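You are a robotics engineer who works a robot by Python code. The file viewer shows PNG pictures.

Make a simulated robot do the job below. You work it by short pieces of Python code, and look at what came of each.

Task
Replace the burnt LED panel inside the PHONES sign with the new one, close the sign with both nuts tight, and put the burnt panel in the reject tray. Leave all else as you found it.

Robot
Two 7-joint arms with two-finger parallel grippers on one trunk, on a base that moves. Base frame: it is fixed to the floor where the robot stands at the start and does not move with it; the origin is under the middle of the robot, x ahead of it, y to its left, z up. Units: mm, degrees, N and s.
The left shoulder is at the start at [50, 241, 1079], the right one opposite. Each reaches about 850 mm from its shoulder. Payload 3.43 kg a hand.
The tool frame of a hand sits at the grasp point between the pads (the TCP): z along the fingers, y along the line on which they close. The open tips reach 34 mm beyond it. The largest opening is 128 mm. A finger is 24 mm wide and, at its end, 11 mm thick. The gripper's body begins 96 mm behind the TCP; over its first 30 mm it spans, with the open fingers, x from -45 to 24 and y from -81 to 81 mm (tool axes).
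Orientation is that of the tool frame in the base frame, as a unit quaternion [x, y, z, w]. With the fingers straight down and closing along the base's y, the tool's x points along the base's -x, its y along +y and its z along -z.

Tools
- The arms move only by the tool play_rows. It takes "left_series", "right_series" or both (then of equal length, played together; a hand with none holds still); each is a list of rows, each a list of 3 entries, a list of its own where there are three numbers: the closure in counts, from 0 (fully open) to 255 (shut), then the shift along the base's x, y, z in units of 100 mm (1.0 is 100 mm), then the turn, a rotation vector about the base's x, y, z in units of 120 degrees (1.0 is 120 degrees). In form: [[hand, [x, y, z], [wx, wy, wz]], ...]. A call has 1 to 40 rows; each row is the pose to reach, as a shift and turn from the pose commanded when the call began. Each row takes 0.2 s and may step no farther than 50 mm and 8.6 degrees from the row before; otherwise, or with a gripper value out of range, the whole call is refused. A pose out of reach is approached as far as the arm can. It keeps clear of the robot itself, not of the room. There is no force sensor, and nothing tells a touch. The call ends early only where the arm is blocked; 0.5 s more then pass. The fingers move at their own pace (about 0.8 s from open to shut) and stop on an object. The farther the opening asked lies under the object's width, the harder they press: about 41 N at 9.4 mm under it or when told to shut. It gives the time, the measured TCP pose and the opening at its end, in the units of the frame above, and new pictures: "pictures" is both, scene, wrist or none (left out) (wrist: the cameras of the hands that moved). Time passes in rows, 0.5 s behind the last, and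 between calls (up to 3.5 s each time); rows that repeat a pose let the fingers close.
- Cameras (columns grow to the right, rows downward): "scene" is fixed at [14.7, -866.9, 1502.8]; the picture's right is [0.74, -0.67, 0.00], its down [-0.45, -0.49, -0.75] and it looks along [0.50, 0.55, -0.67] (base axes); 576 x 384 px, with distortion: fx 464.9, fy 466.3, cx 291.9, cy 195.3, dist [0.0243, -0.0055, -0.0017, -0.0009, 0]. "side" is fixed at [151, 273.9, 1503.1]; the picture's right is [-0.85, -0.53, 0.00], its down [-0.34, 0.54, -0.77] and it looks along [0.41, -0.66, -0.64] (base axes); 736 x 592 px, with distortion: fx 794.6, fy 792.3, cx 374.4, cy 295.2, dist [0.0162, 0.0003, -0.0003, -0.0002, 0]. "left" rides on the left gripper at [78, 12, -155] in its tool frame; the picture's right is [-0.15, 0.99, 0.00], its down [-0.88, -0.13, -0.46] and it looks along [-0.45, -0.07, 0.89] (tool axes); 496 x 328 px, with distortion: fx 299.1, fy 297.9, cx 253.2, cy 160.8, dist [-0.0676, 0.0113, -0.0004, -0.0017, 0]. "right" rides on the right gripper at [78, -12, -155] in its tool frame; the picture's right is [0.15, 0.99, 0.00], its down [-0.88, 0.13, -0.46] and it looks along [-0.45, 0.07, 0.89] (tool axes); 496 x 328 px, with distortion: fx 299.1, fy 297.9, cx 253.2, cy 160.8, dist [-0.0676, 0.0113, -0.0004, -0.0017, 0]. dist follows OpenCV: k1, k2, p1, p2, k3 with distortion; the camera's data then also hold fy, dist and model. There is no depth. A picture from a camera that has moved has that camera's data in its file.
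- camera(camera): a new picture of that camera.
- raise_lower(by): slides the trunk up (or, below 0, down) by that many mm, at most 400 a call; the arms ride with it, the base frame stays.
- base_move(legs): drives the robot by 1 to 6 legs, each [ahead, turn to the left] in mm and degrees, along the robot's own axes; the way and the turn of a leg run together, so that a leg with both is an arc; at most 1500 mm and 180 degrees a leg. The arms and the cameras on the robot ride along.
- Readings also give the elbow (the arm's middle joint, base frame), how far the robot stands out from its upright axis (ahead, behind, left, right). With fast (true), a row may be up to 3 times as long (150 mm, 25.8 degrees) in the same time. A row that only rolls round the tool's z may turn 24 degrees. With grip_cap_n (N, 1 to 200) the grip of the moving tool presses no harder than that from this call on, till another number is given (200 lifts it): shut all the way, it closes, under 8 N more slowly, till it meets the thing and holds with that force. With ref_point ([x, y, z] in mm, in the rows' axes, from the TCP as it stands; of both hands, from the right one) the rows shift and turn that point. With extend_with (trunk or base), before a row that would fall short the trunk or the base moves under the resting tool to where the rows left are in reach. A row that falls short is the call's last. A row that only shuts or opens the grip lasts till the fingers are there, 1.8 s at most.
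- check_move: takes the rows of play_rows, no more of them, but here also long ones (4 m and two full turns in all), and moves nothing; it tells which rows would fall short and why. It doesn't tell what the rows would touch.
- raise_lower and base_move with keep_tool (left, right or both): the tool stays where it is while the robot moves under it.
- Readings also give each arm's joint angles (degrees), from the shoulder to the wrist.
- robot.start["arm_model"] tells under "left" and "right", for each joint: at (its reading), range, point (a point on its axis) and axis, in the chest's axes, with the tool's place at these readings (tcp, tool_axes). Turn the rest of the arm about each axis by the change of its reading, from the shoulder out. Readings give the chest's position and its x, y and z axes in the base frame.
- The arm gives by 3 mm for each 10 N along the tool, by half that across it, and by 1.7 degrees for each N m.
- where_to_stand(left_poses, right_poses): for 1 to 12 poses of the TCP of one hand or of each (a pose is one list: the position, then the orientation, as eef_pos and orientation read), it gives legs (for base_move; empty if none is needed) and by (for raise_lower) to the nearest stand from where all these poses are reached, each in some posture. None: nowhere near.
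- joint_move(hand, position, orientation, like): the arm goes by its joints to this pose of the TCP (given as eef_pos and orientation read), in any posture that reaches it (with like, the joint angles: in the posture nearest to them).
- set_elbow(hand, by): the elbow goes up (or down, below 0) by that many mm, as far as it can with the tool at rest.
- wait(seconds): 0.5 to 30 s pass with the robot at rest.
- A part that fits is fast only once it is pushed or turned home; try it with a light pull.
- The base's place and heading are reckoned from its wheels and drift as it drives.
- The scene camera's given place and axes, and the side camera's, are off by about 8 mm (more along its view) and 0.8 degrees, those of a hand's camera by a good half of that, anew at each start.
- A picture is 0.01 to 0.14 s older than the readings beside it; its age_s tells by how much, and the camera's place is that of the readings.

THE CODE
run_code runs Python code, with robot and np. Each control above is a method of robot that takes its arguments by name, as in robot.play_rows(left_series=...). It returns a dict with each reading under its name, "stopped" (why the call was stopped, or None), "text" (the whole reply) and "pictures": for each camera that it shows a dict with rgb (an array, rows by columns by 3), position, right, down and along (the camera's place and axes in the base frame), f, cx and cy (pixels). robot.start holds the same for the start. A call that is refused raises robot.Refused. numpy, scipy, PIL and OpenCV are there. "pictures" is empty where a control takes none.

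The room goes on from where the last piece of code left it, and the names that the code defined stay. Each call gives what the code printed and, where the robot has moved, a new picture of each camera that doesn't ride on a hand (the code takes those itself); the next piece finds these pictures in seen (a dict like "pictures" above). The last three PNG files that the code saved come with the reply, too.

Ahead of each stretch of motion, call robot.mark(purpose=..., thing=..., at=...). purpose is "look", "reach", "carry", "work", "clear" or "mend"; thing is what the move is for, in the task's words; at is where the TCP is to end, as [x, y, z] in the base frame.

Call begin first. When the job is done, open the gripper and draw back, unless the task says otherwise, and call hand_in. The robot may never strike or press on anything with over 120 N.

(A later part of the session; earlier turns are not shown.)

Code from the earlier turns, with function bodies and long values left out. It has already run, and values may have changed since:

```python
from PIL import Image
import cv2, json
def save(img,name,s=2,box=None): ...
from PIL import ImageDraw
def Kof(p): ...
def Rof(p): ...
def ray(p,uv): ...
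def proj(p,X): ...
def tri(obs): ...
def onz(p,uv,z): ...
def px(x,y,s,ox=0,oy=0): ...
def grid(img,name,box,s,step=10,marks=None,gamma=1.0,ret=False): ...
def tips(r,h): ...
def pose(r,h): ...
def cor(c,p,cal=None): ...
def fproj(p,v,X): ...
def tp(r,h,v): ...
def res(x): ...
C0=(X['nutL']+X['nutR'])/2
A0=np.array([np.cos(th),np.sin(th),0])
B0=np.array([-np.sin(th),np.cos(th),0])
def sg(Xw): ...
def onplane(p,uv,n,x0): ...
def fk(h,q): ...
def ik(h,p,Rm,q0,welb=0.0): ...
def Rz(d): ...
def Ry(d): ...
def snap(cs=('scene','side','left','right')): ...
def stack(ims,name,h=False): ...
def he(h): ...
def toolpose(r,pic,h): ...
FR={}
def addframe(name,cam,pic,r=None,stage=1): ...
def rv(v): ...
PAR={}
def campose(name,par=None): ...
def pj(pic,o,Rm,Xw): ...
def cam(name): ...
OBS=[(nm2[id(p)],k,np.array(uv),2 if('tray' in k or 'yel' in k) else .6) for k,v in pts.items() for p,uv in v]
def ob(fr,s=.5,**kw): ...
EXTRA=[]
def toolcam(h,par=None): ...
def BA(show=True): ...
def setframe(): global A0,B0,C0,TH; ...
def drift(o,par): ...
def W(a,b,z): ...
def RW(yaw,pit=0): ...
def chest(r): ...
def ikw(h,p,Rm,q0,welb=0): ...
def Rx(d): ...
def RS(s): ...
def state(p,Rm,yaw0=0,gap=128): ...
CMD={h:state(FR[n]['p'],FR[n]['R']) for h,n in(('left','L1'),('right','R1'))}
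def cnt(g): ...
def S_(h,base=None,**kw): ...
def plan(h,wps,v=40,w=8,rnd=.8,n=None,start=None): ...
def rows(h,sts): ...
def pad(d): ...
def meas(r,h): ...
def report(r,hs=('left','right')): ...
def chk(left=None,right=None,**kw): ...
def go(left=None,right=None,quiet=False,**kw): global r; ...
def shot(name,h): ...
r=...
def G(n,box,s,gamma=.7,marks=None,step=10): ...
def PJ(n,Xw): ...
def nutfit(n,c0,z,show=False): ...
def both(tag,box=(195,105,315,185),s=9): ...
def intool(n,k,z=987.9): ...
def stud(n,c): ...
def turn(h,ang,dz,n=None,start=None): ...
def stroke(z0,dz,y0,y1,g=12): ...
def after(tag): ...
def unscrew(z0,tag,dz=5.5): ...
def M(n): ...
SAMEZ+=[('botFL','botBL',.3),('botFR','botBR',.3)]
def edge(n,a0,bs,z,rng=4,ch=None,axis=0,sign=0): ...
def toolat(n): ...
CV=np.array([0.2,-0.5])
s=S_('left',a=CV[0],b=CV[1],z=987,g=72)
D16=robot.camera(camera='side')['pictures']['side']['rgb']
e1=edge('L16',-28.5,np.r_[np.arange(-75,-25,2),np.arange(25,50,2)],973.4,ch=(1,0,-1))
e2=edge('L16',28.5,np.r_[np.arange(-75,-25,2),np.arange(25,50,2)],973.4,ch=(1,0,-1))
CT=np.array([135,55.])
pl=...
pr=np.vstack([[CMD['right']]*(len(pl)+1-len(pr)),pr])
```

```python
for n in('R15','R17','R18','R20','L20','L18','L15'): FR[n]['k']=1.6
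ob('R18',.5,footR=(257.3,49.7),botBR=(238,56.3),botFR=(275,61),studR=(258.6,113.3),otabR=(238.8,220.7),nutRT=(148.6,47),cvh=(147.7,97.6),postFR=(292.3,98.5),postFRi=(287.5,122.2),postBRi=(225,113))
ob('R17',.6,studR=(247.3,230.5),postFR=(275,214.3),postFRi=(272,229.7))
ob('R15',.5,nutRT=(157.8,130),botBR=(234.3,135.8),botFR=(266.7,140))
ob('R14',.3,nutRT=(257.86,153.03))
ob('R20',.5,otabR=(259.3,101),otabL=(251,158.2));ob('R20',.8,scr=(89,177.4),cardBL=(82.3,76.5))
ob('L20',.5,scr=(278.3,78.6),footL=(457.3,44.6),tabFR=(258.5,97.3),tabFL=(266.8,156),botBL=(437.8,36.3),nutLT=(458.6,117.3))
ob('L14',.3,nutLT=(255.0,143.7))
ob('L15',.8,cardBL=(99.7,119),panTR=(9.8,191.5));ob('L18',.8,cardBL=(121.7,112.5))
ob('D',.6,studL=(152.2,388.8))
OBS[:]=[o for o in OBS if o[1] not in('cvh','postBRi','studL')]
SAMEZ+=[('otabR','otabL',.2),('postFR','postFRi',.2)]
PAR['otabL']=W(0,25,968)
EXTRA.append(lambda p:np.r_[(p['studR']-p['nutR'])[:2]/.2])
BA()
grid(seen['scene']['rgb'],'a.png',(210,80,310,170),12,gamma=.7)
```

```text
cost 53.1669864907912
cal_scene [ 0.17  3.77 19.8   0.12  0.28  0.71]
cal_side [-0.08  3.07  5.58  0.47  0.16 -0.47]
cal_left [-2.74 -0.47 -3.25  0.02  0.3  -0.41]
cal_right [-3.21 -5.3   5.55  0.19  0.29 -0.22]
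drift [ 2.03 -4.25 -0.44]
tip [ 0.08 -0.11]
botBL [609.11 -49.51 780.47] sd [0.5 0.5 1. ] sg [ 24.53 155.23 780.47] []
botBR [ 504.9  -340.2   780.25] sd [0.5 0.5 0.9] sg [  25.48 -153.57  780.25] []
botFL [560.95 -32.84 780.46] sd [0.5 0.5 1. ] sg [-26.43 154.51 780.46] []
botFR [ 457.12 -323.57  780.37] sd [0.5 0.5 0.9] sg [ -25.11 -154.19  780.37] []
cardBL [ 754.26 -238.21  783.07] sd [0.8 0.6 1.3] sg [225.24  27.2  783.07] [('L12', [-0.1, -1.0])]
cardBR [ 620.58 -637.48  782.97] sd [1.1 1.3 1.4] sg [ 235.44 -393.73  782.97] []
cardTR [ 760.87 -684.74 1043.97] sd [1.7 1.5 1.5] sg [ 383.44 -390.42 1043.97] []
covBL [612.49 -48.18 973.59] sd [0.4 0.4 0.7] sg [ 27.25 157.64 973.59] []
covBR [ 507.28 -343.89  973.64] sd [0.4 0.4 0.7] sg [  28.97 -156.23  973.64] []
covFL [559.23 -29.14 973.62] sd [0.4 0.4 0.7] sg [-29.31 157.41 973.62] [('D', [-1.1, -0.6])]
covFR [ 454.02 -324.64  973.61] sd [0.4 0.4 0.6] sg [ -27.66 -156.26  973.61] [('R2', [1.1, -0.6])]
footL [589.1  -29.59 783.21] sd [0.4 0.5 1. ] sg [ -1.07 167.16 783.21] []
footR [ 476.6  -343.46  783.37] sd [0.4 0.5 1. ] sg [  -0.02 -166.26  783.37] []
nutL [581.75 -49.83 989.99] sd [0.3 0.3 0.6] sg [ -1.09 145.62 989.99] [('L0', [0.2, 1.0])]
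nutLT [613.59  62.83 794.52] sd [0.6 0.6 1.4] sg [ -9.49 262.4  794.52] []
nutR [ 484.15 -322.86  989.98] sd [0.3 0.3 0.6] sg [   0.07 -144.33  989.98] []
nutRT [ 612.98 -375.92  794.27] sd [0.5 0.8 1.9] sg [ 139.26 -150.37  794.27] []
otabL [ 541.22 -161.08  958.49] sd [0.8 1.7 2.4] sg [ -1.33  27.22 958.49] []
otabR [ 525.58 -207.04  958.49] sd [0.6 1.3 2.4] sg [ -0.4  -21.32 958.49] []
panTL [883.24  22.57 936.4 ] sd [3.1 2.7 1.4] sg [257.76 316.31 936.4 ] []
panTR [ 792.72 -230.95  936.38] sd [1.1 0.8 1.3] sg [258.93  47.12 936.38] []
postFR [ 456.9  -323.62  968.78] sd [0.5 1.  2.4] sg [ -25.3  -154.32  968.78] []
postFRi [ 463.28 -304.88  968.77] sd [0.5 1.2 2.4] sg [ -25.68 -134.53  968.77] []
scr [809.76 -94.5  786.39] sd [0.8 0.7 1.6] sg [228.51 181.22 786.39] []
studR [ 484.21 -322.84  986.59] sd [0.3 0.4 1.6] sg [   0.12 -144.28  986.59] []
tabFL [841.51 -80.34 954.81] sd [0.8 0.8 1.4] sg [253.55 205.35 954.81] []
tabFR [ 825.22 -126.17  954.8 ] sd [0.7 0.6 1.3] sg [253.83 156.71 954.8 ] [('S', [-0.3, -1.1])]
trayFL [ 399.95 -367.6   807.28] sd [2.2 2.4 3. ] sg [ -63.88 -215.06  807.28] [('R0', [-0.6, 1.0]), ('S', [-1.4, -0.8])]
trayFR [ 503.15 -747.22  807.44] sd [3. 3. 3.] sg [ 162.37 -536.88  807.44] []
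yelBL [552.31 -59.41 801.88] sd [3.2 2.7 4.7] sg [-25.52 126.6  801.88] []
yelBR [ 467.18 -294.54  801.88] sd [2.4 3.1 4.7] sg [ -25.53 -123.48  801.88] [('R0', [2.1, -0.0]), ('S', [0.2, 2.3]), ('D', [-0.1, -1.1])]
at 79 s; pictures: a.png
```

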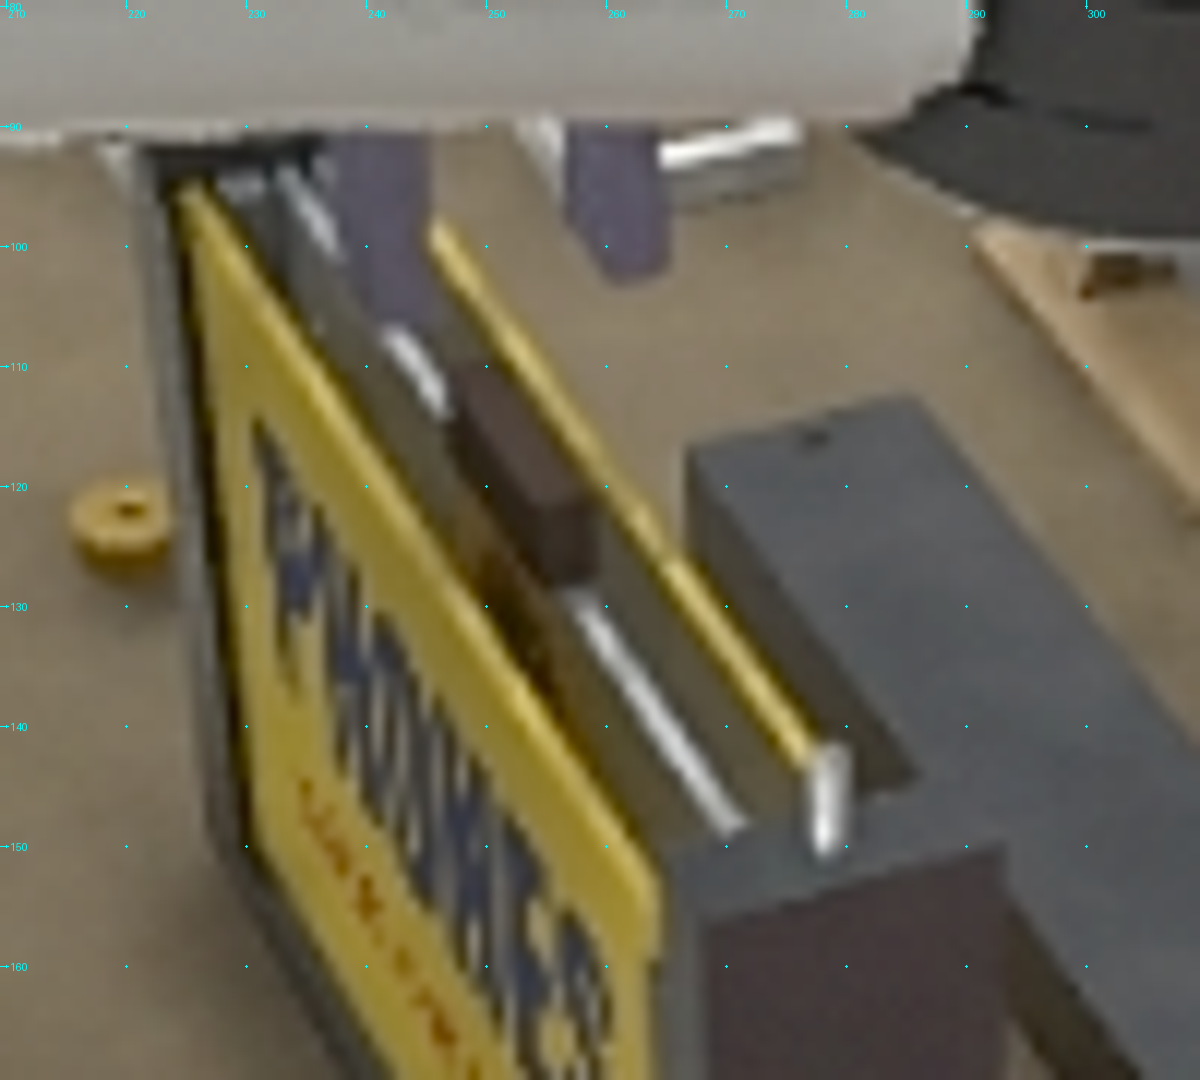

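```python
ob('S',.6,otabR=(256.7,121.2),otabL=(248.5,109.3),studR=(278.6,142.7),postFR=(268.3,156.3),postFRi=(264.2,151.3),nutLT=(220.2,122))
BA(False)
for k in('otabR','otabL','studR','postFR','postFRi','nutLT','tabFR','tabFL','panTR','nutL','nutR'): print(k,sg(PAR[k]))
c=cam('S');cr=cam('R20')
def lineb(obs):
    # line along b seen in several cameras -> (a,z)
    M=[];v=[]
    for cc,uv in obs:
        o,d=ray(cc,uv);o=sg(o);d=np.array([d@A0,d[2]]);n=np.array([-d[1],d[0]])/np.linalg.norm(d);M.append(n);v.append(n@o[[0,2]])
    return np.linalg.lstsq(np.array(M),np.array(v),rcond=None)[0]
print('panel top',lineb([(c,(264,138.5)),(cr,(262.2,80))]))
print('front face top',lineb([(c,(250,131)),(cr,(286.7,80))]))
print('rear face top',lineb([(c,(262,122.7)),(cr,(237.6,80))]))
for nme,uv in dict(ribB_in=(231,242),ribF_in=(239.6,243),ribB_out=(222.3,241),ribF_out=(249.6,244),panB=(233,243),panF=(238,243),ribtop_near=(245,240.3),ribtop_far=(244.5,246.6)).items():
    print(nme,[sg(onz(cr,uv,z)) for z in(944,950)])
print(toolat('R20'),toolat('L20'))
for a0,sn in((-3,1),(2,-1)): print('panel edge',edge('R20',a0,np.r_[np.arange(-80,-30,3),np.arange(45,125,3)],945,rng=2,ch=(0,0,1)))
for a0 in(-6,5): print('tab edge',edge('R20',a0,np.arange(-18,22,1.5),960,rng=1.8))
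for a0 in(254,265): print('new tab edge',edge('L20',a0,np.arange(162,200,1.5),954.8,rng=2))
for a0 in(257,262): print('new panel edge',edge('L20',a0,np.r_[np.arange(100,145,3),np.arange(225,300,3)],936.4,rng=2,ch=(0,0,1)))
```

```text
otabR [ -0.07 -22.82 961.58]
otabL [ -0.94  25.28 961.6 ]
studR [   0.12 -144.26  986.75]
postFR [ -25.2  -154.32  969.15]
postFRi [ -25.61 -134.57  969.14]
nutLT [ -9.56 262.4  794.46]
tabFR [253.86 156.64 954.82]
tabFL [253.58 205.29 954.83]
panTR [258.93  47.04 936.43]
nutL [ -1.08 145.61 989.95]
nutR [   0.03 -144.31  989.94]
panel top [ -0.6  946.31]
front face top [-18.82 949.25]
rear face top [ 18.17 942.37]
ribB_in [array([  3.77, 132.47, 944.  ]), array([  4.03, 126.99, 950.  ])]
ribF_in [array([ -5.14, 132.48, 944.  ]), array([ -4.65, 127.  , 950.  ])]
ribB_out [array([ 12.75, 132.48, 944.  ]), array([ 12.78, 127.01, 950.  ])]
ribF_out [array([-15.52, 132.29, 944.  ]), array([-14.76, 126.82, 950.  ])]
panB [array([  1.58, 133.51, 944.  ]), array([  1.9 , 128.01, 950.  ])]
panF [array([ -3.51, 132.73, 944.  ]), array([ -3.06, 127.25, 950.  ])]
ribtop_near [array([-10.13, 128.02, 944.  ]), array([ -9.51, 122.66, 950.  ])]
ribtop_far [array([-10.81, 136.63, 944.  ]), array([-10.18, 131.04, 950.  ])]
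[  -1.35   -1.89 1030.71   89.96   -0.07   -0.06] [ 259.45  178.84 1013.22   89.95   -0.06   -0.11]
panel edge (np.float64(-2.984076633732996), np.float64(0.17129282081687336), np.float64(0.04350268754029285))
panel edge (np.float64(1.610214267348884), np.float64(0.09638794517876267), np.float64(0.07995078435303193))
tab edge (np.float64(-6.907022554297238), np.float64(0.15906853744714702), np.float64(0.06532421830771185))
tab edge (np.float64(5.4553540363989), np.float64(0.24565961988781046), np.float64(0.06539085550405321))
new tab edge (np.float64(254.88606459720148), np.float64(0.5212644624512469), np.float64(0.11434731209917004))
new tab edge (np.float64(264.15622520909807), np.float64(0.13869365160353214), np.float64(0.055446486962210884))
new panel edge (np.float64(258.58686302181576), np.float64(0.5394361472884072), np.float64(0.6378027183526598))
new panel edge (np.float64(261.69273490188056), np.float64(0.10793248713167952), np.float64(0.05368765220393357))
at 79 s; pictures: none, as the robot has not moved
```

```python
sr=S_('right',a=0.3,b=1.5,z=983.5,g=26,yaw=90.2);sl=S_('left',a=260.1,b=181.7,z=974.5,g=28,yaw=90.25)
pr=plan('right',[sr],v=15);pl=plan('left',[sl],v=15,n=len(pr))
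go(left=pl,right=pr)
shot('L21','left');shot('R21','right')
go(right=[S_('right',g=0)])
shot('R22','right')
stack([G('L21',(200,70,310,250),6),G('R21',(200,70,310,250),6),G('R22',(200,70,310,250),6)],'b.png',h=True)
grid(robot.camera(camera='scene')['pictures']['scene']['rgb'],'a.png',(210,80,310,170),10,gamma=.7)
grid(robot.camera(camera='side')['pictures']['side']['rgb'],'c.png',(0,240,90,330),10,gamma=.7)
```

```text
t 80.7 stopped None chest z 1232.5
left cmd [260.1  181.7  974.5   90.25   0.     0.    28.  ] err [-0.19  1.64  0.1  -0.3  -0.09 -0.07] gap 33.2 
   q [90.1, 12.2, -96.0, 42.9, -85.5, 85.9, -59.6] elbow [  -9.  318. 1231.]
right cmd [  0.3   1.5 983.5  90.2   0.    0.   26. ] err [ 0.44  0.82  1.1  -0.25  0.16 -0.03] gap 26.8 
   q [83.8, 19.7, -85.9, 110.2, 85.3, -94.1, 0.3] elbow [ -17. -297. 1200.]
t 81.5 stopped None chest z 1232.5
right cmd [  0.3   1.5 983.5  90.2   0.    0.    0. ] err [ 0.13  0.81  1.2  -0.25  0.16 -0.03] gap 11.2 
   q [83.8, 19.7, -85.9, 110.2, 85.3, -94.1, 0.3] elbow [ -17. -297. 1200.]
at 82 s; pictures: scene, side, b.png, a.png, c.png
```

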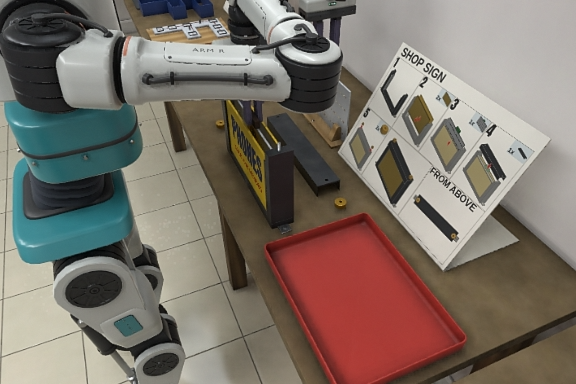

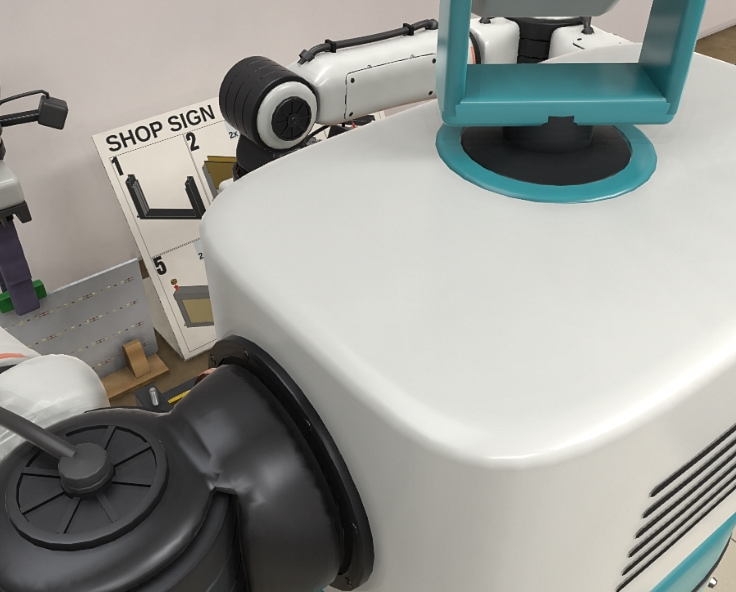

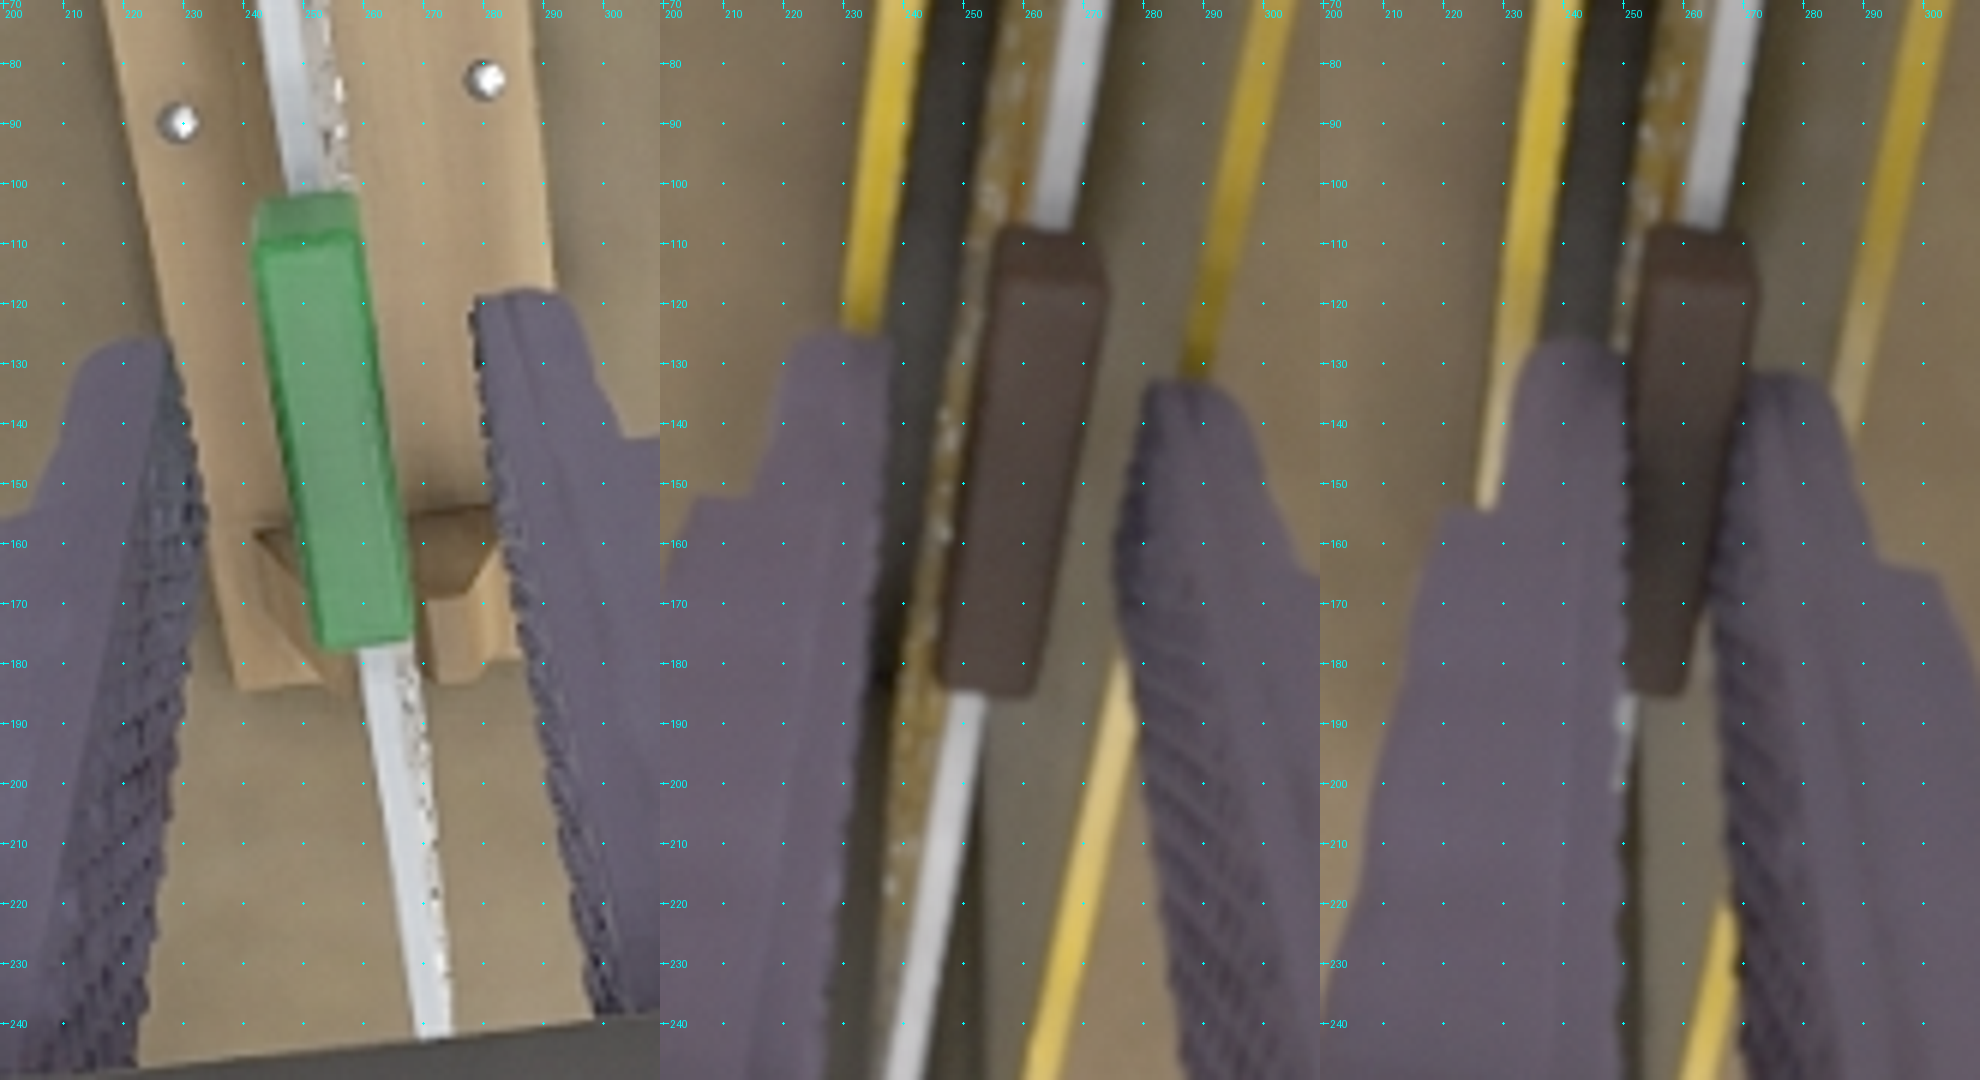

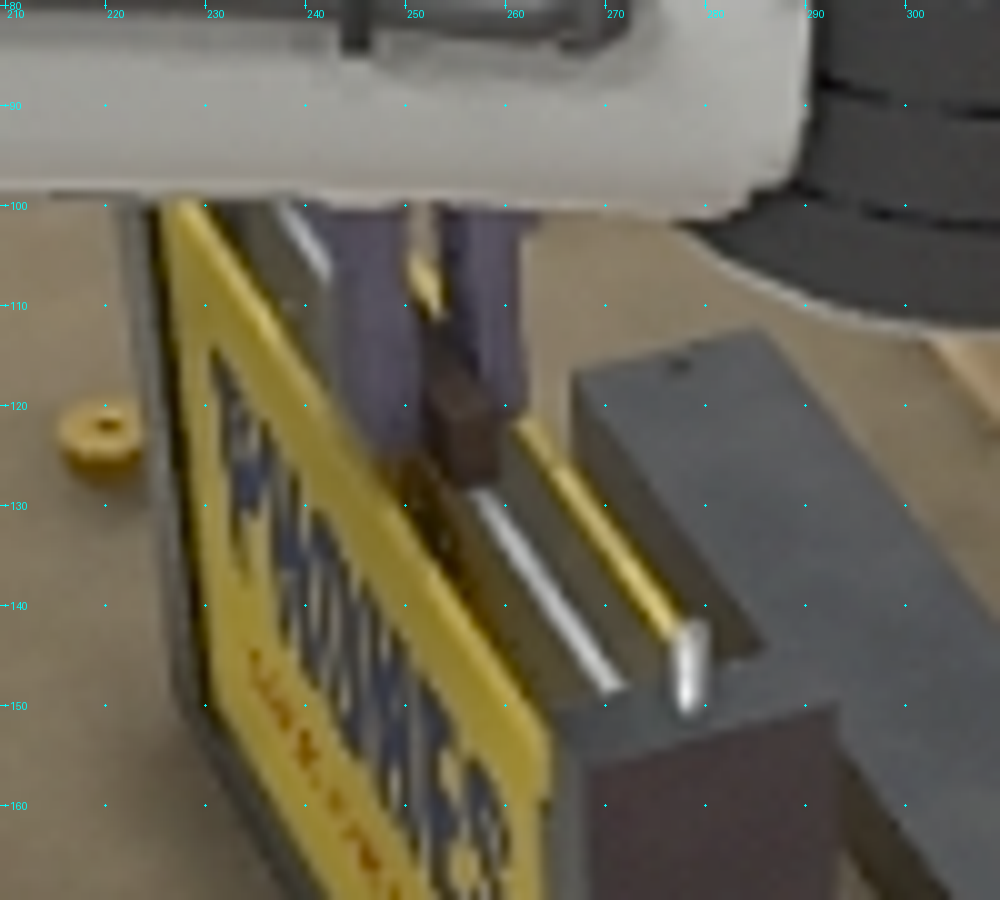

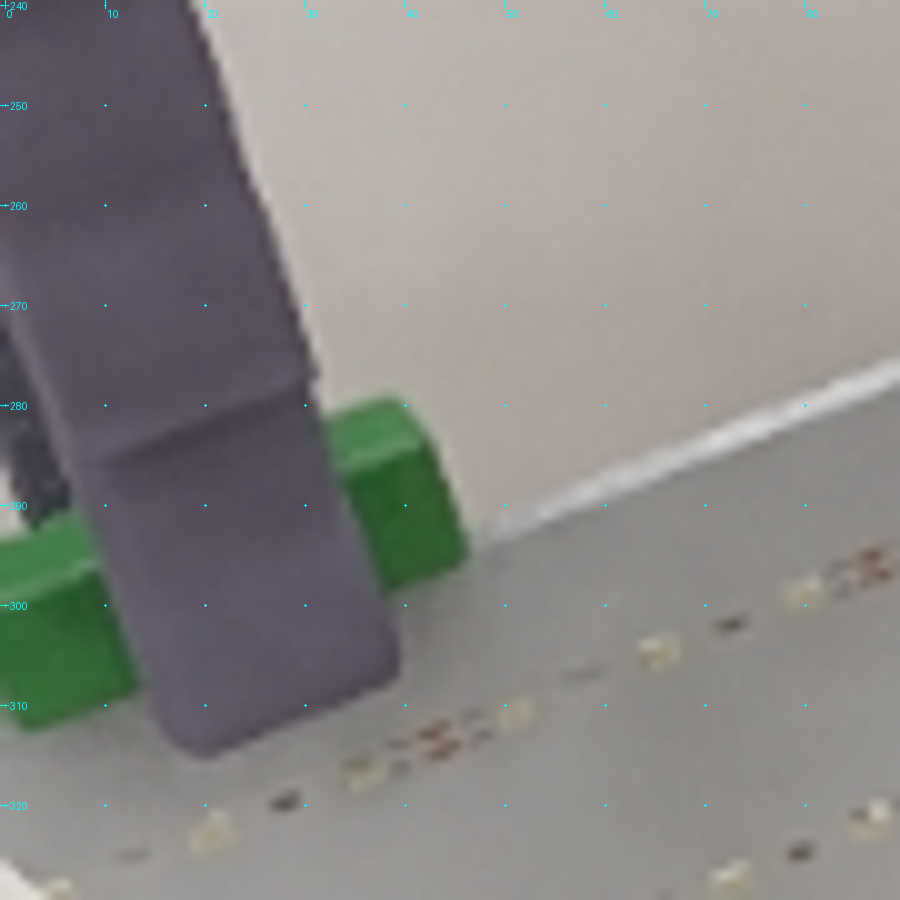

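```python
def ortho(n,ar,br,z,res=.5):
    aa=np.arange(ar[1],ar[0],-res);bb=np.arange(br[1],br[0],-res);Ag,Bg=np.meshgrid(aa,bb,indexing='ij')
    Xw=C0+Ag.reshape(-1,1)*A0+Bg.reshape(-1,1)*B0+np.array([0,0,z]);uv=PJ(n,Xw).reshape(len(aa),len(bb),2).astype(np.float32)
    im=Image.fromarray(cv2.remap(FR[n]['pic']['rgb'],uv[...,0],uv[...,1],cv2.INTER_CUBIC));d=ImageDraw.Draw(im);stp=20 if res>=.3 else 5
    for a in np.arange(np.ceil(ar[0]/stp)*stp,ar[1],stp):
        y=(ar[1]-a)/res;d.text((2,y-5),'%d'%a,fill=(0,255,255))
        for b in np.arange(np.ceil(br[0]/stp)*stp,br[1],stp):
            x=(br[1]-b)/res;d.point([(x,y),(x+1,y),(x-1,y),(x,y+1),(x,y-1)],fill=(0,255,255))
    for b in np.arange(np.ceil(br[0]/stp)*stp,br[1],stp*(2 if res>=.3 else 1)): d.text(((br[1]-b)/res-10,2),'%d'%b,fill=(0,255,255))
    return im
stack([ortho('R2',(-90,190),(-570,-190),807,.4),ortho('R15',(-90,190),(-570,-190),807,.4)],'a.png',h=True)
stack([ortho('R1',(-90,190),(-570,-190),807,.4),ortho('R15',(-90,190),(-570,-190),783,.4)],'b.png',h=True)
stack([ortho('S',(-90,190),(-570,-190),807,.4),ortho('R13',(-90,190),(-570,-190),807,.4)],'c.png',h=True)
```

```text
at 82 s; pictures: a.png, b.png, c.png
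```

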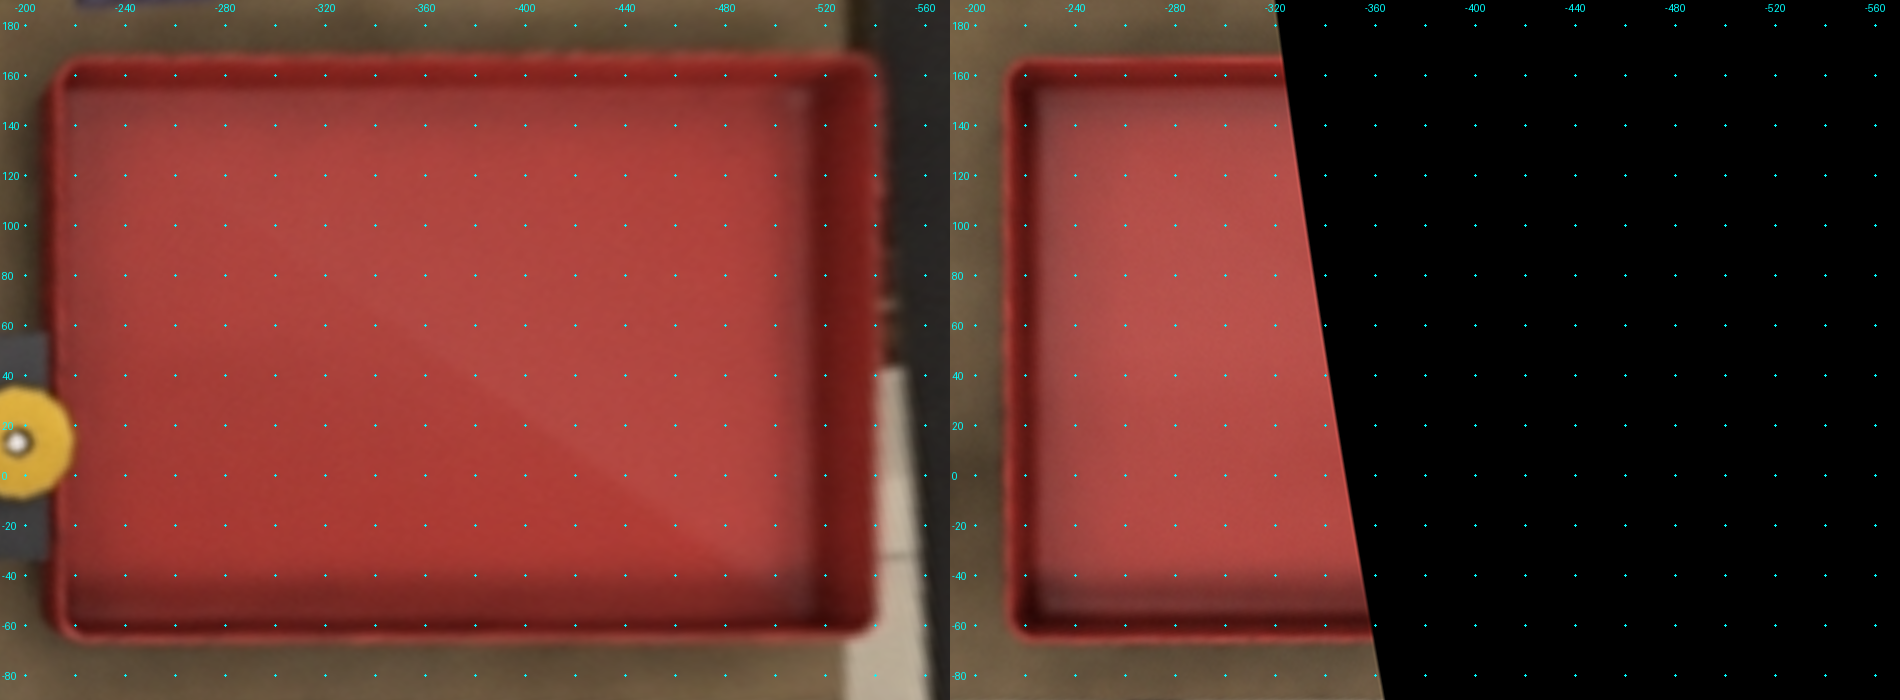

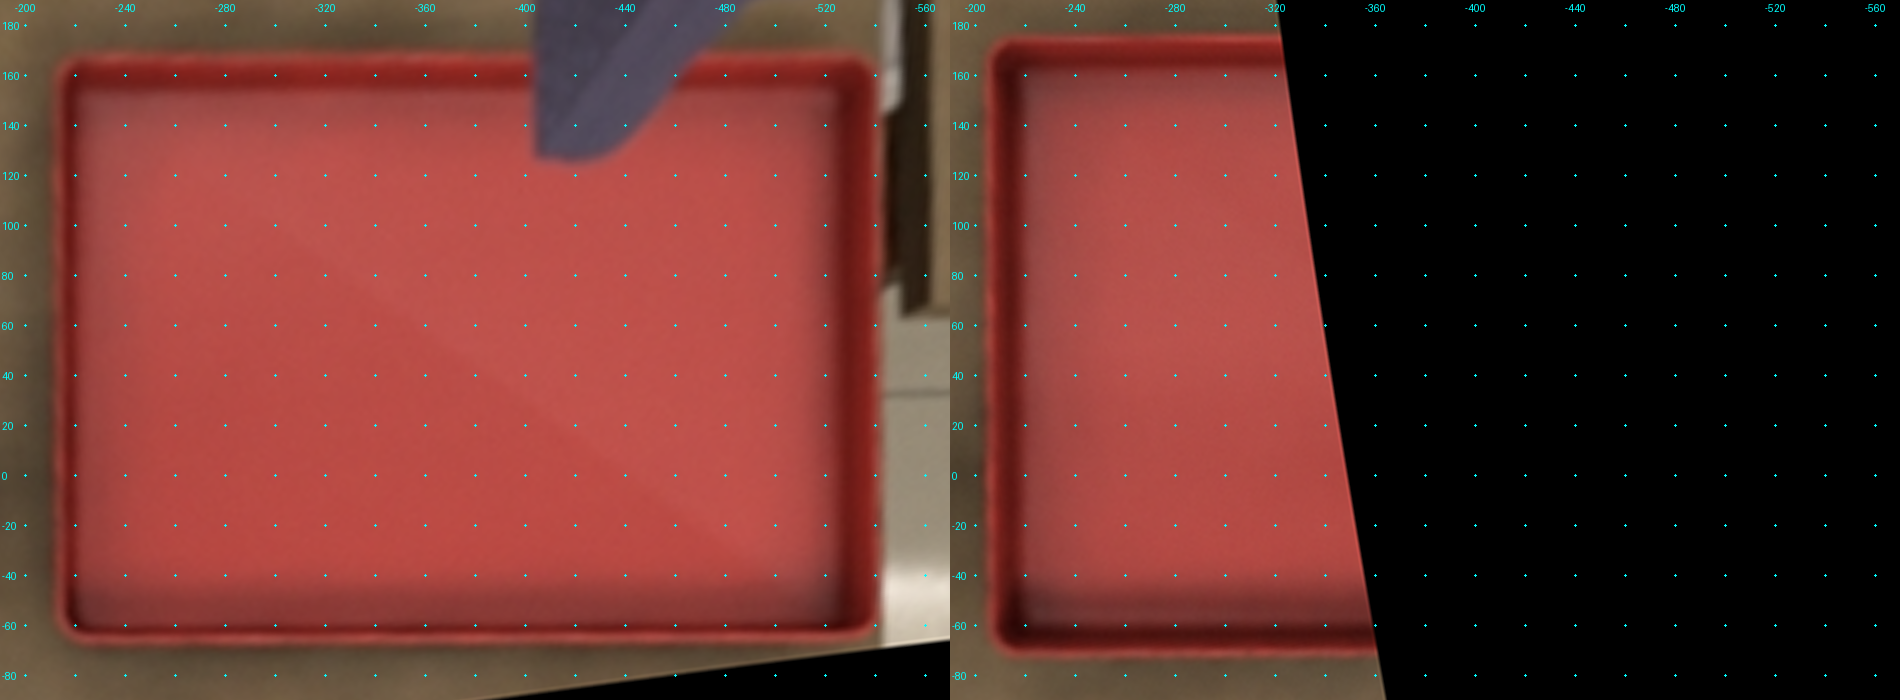

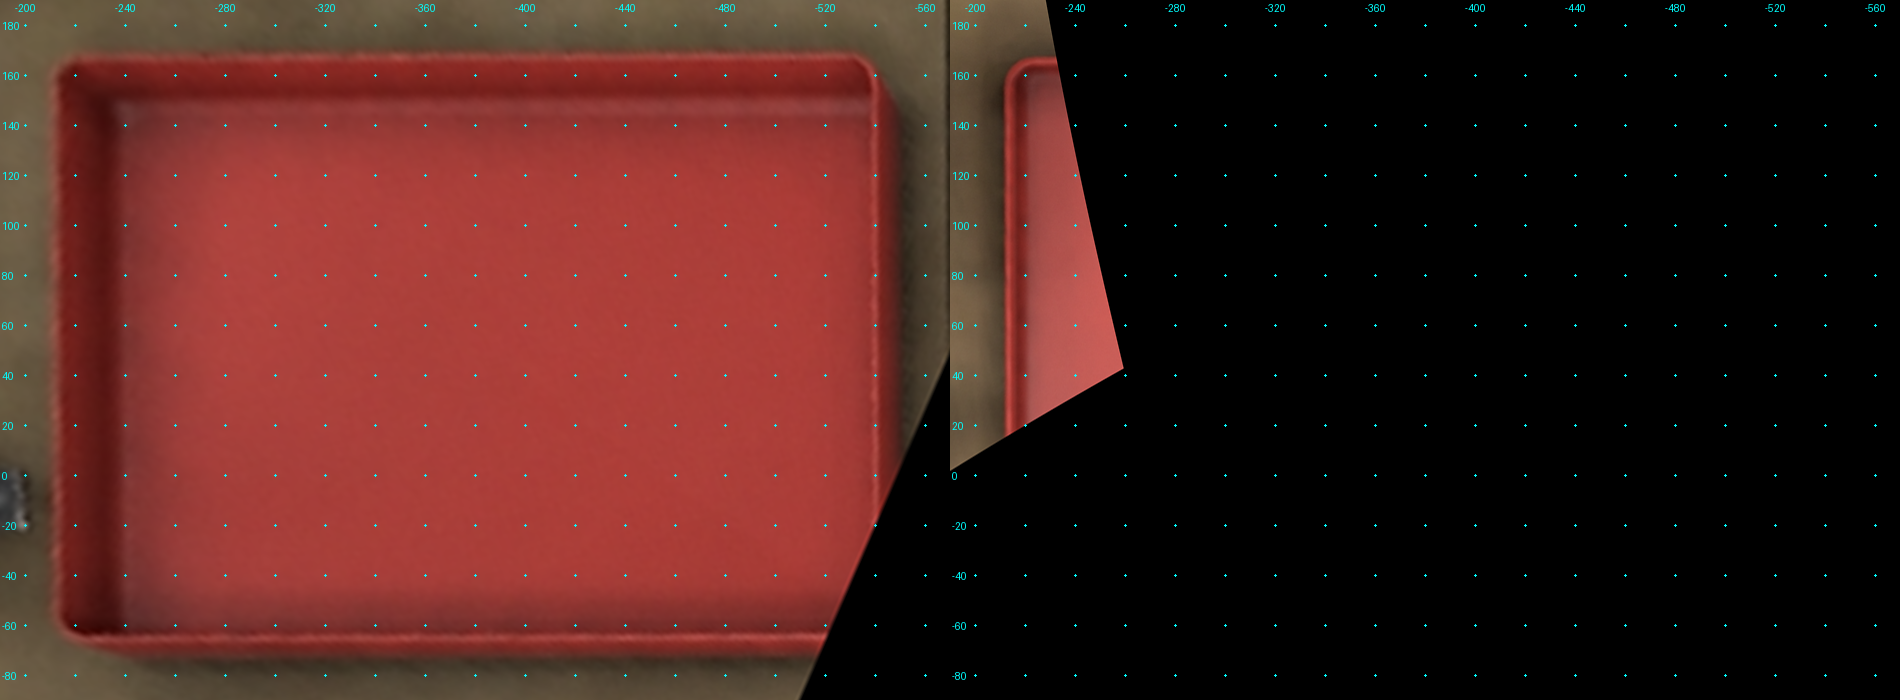

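```python
dR=188.0
def atE(a,b,z,th,g=0): t=np.radians(th);return np.array([a-dR*np.sin(t),b,z+dR*np.cos(t),90.2,-th,0,g])
sR0=CMD['right'].copy();sL0=S_('left',g=0)
up_r=plan('right',[(S_('right',dz=25),10),S_('right',z=1192)],v=28)
car_r=plan('right',[S_('right',a=55,b=-130,z=1192),atE(125,-377,880,8),atE(156,-377,803,25),(atE(156,-377,784.8,32),7),atE(156,-377,785,38.5),atE(156,-377,785.3,45)],v=38,w=6,start=up_r[-1])
up_l=plan('left',[(S_('left',sL0,dz=50),10),S_('left',sL0,z=1055)],v=15,start=sL0)
car_l=plan('left',[S_('left',sL0,a=150,b=150,z=1140),S_('left',sL0,a=60,b=50,z=1192),S_('left',sL0,a=0,b=0,z=1192),(S_('left',sL0,a=0,b=0,z=1170),12)],v=25,start=up_l[-1])
print(len(up_r),len(car_r),len(up_l),len(car_l))
chk(right=np.vstack([up_r,car_r]));chk(left=np.vstack([up_l,car_l]))
for s in car_r: print(np.round(s[:5],1),'E',np.round(sg(W(*s[:3])+RS(s)@[0,0,dR])))
```

```text
11 23 9 19
every row is in reach
left hand would fall short: row 23, 24, 25, 26, 27, 28 (row 23: the arm would meet the other arm; short by 18.0 mm and 0.0 degrees; the last pose is in reach with the trunk moved by -150.0 mm; with extend_with the robot looks for a place from which the rows are in reach)
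[   4.7   -9.1 1192.    90.2    0. ] E [   5.   -9. 1004.]
[  17.4  -39.6 1192.    90.2    0. ] E [  17.  -40. 1004.]
[  31.9  -74.4 1192.    90.2    0. ] E [  32.  -74. 1004.]
[  46.2 -109.2 1191.8   90.2   -0. ] E [  46. -109. 1004.]
[  56.9 -143.2 1184.4   90.2   -0.5] E [  59. -143.  996.]
[  63.2 -176.5 1168.3   90.2   -1.5] E [  68. -176.  980.]
[  69.1 -209.6 1151.4   90.2   -2.6] E [  78. -210.  964.]
[  75.  -242.8 1134.6   90.2   -3.7] E [  87. -243.  947.]
[  80.9 -275.9 1117.7   90.2   -4.7] E [  96. -276.  930.]
[  86.8 -309.1 1100.8   90.2   -5.8] E [ 106. -309.  914.]
[  92.7 -342.2 1083.9   90.2   -6.9] E [ 115. -342.  897.]
[  96.1 -369.5 1064.2   90.2   -8.8] E [ 125. -369.  878.]
[  91.4 -377.  1035.3   90.2  -13.7] E [ 136. -377.  853.]
[  83.6 -377.  1002.9   90.2  -19.6] E [ 147. -377.  826.]
[  76.8 -377.   977.1   90.2  -24.4] E [ 154. -377.  806.]
[  72.2 -377.   967.2   90.2  -26.5] E [ 156. -377.  799.]
[  68.3 -377.   961.4   90.2  -27.9] E [ 156. -377.  795.]
[  64.3 -377.   955.7   90.2  -29.2] E [ 156. -377.  792.]
[  60.4 -377.   950.    90.2  -30.6] E [ 156. -377.  788.]
[  54.1 -377.   943.3   90.2  -32.9] E [ 156. -377.  785.]
[  40.9 -377.   933.1   90.2  -37.8] E [ 156. -377.  785.]
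[  27.7 -377.   922.3   90.2  -43.1] E [ 156. -377.  785.]
[  23.1 -377.   918.2   90.2  -45. ] E [ 156. -377.  785.]
at 82 s; pictures: scene, side
```

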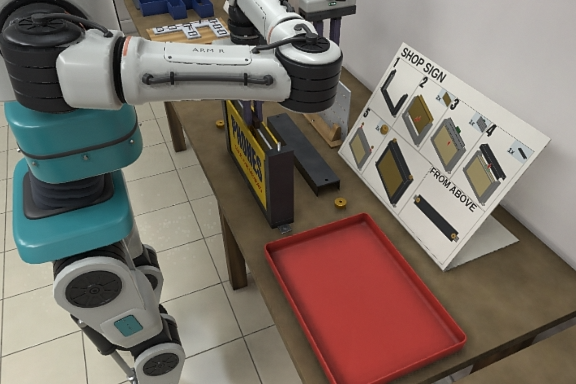

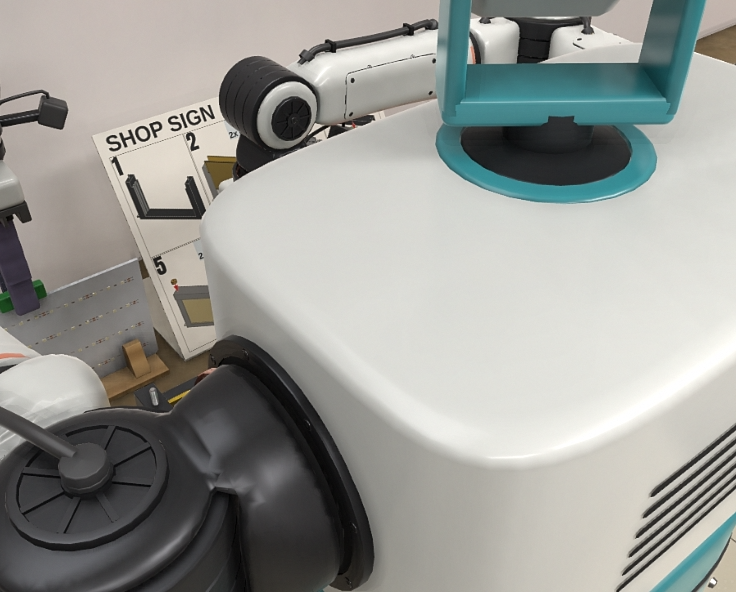

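```python
robot.mark(purpose='carry',thing='burnt LED panel (out of the sign)',at=W(0.3,1.5,1192).tolist())
go(right=up_r,left=[sL0]*len(up_r))
shot('L23','left');shot('R23','right')
stack([G('L23',(200,0,310,250),5),G('R23',(200,0,310,250),5)],'b.png',h=True)
save(robot.camera(camera='scene')['pictures']['scene']['rgb'],'a.png',5,(150,0,400,240))
```

```text
t 84.2 stopped None chest z 1230.8
left cmd [260.1  181.7  974.5   90.25   0.     0.     0.  ] err [-0.07  1.58 -0.1  -0.14 -0.09 -0.07] gap 11.5 
   q [90.7, 12.1, -97.2, 42.9, -84.3, 85.6, -59.7] elbow [  -7.  319. 1232.]
right cmd [   0.3    1.5 1192.    90.2    0.     0.     0. ] err [ 0.48 -0.45  0.9  -0.25  0.16 -0.03] gap 11.2 
   q [115.6, 18.2, -82.4, 98.4, 116.8, -101.1, -5.4] elbow [ -44. -288. 1363.]
at 84 s; pictures: scene, side, b.png, a.png
```

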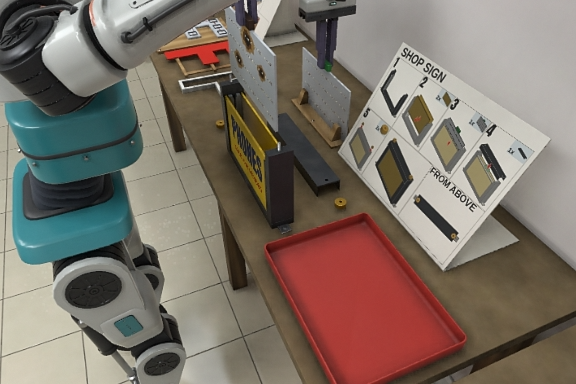

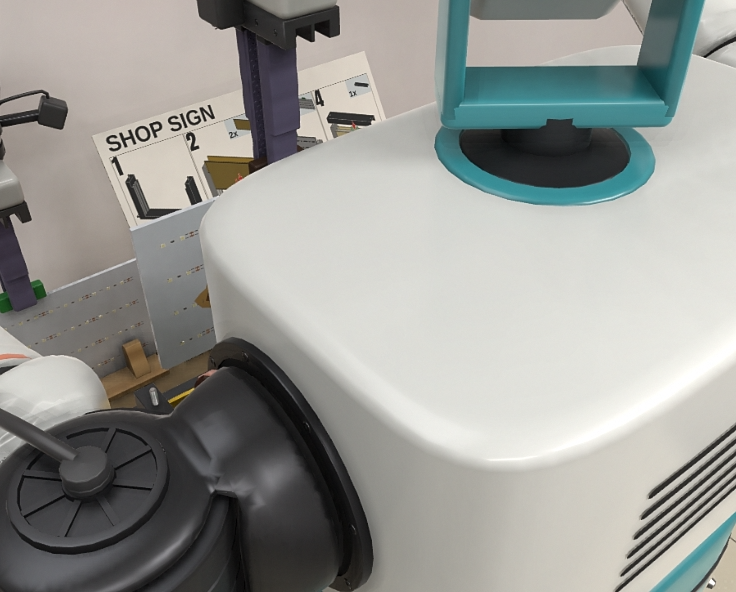

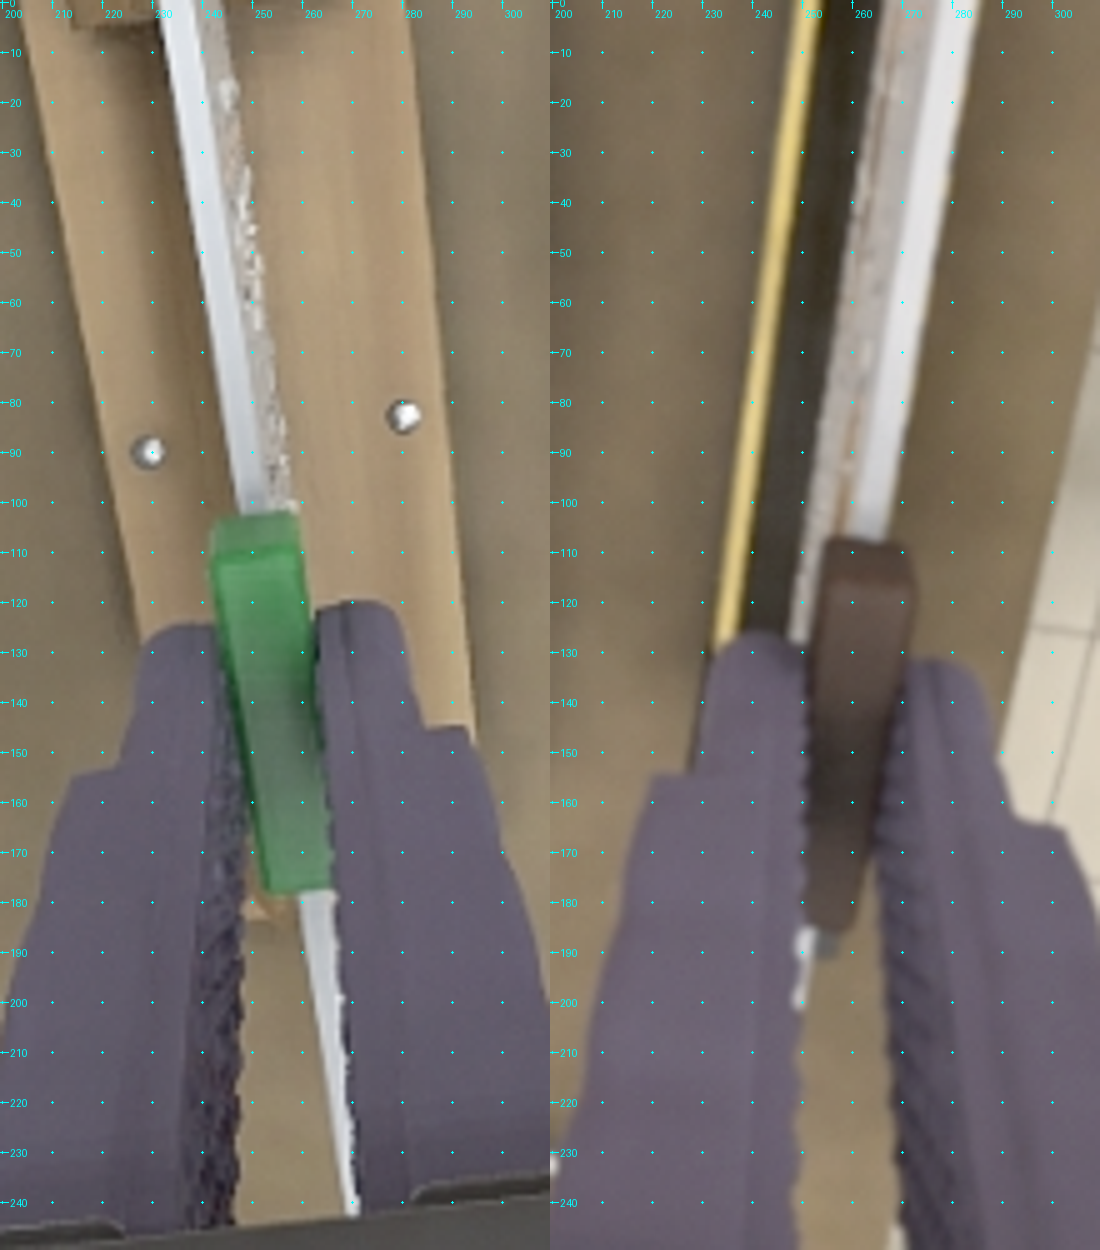

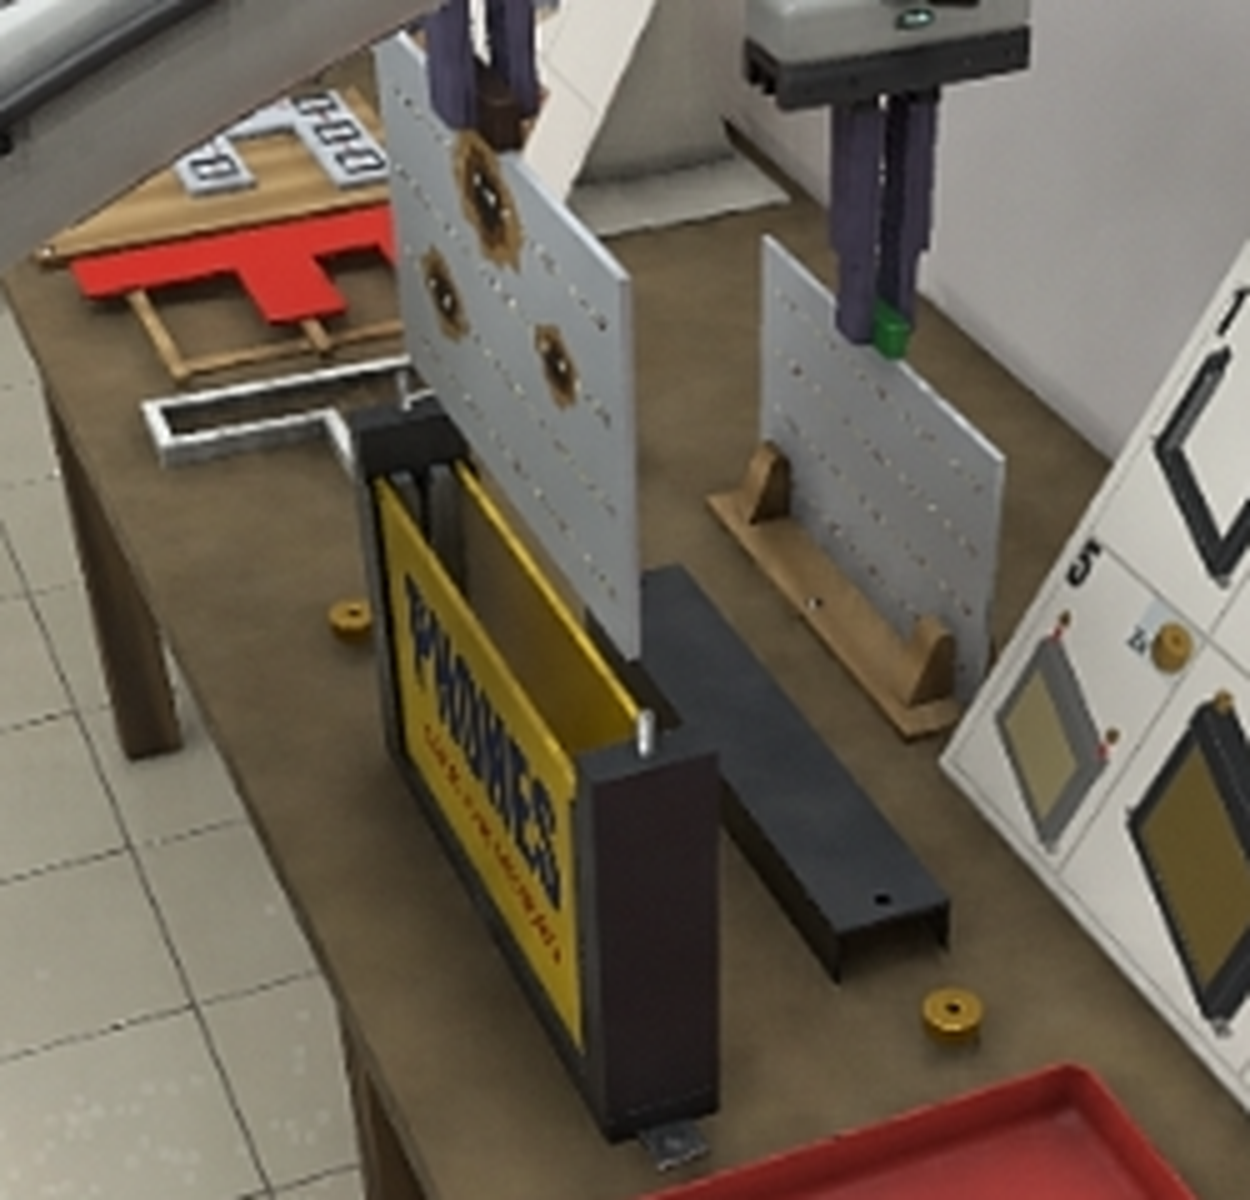

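```python
S23=robot.camera(camera='scene')['pictures']['scene']['rgb'];D23=robot.camera(camera='side')['pictures']['side']['rgb']
stack([grid(S23,'',(215,0,295,160),8,gamma=.8,ret=True),grid(D23,'',(115,215,215,415),6,gamma=.8,ret=True)],'a.png',h=True)
cS=cam('S');cD=cam('D');pl_=W(0.3,0,0)
for nme,cc,uv in[('TR',cS,px(625,277,5,150,0)),('BR',cS,px(634,659,5,150,0)),('TL',cS,px(379,34,5,150,0)),('TL',cD,(131,231.5)),('BL',cD,(164,369))]:
    print(nme,sg(onplane(cc,uv,A0,pl_)))
print(toolat('R23'))
```

```text
TR [   0.3  -138.07 1154.25]
BR [   0.3  -134.92 1005.67]
TL [   0.3   130.68 1142.54]
TL [   0.3   133.11 1150.67]
BL [   0.3   131.18 1002.79]
[   0.34    0.93 1193.07   89.95    0.12   -0.14]
at 84 s; pictures: a.png
```

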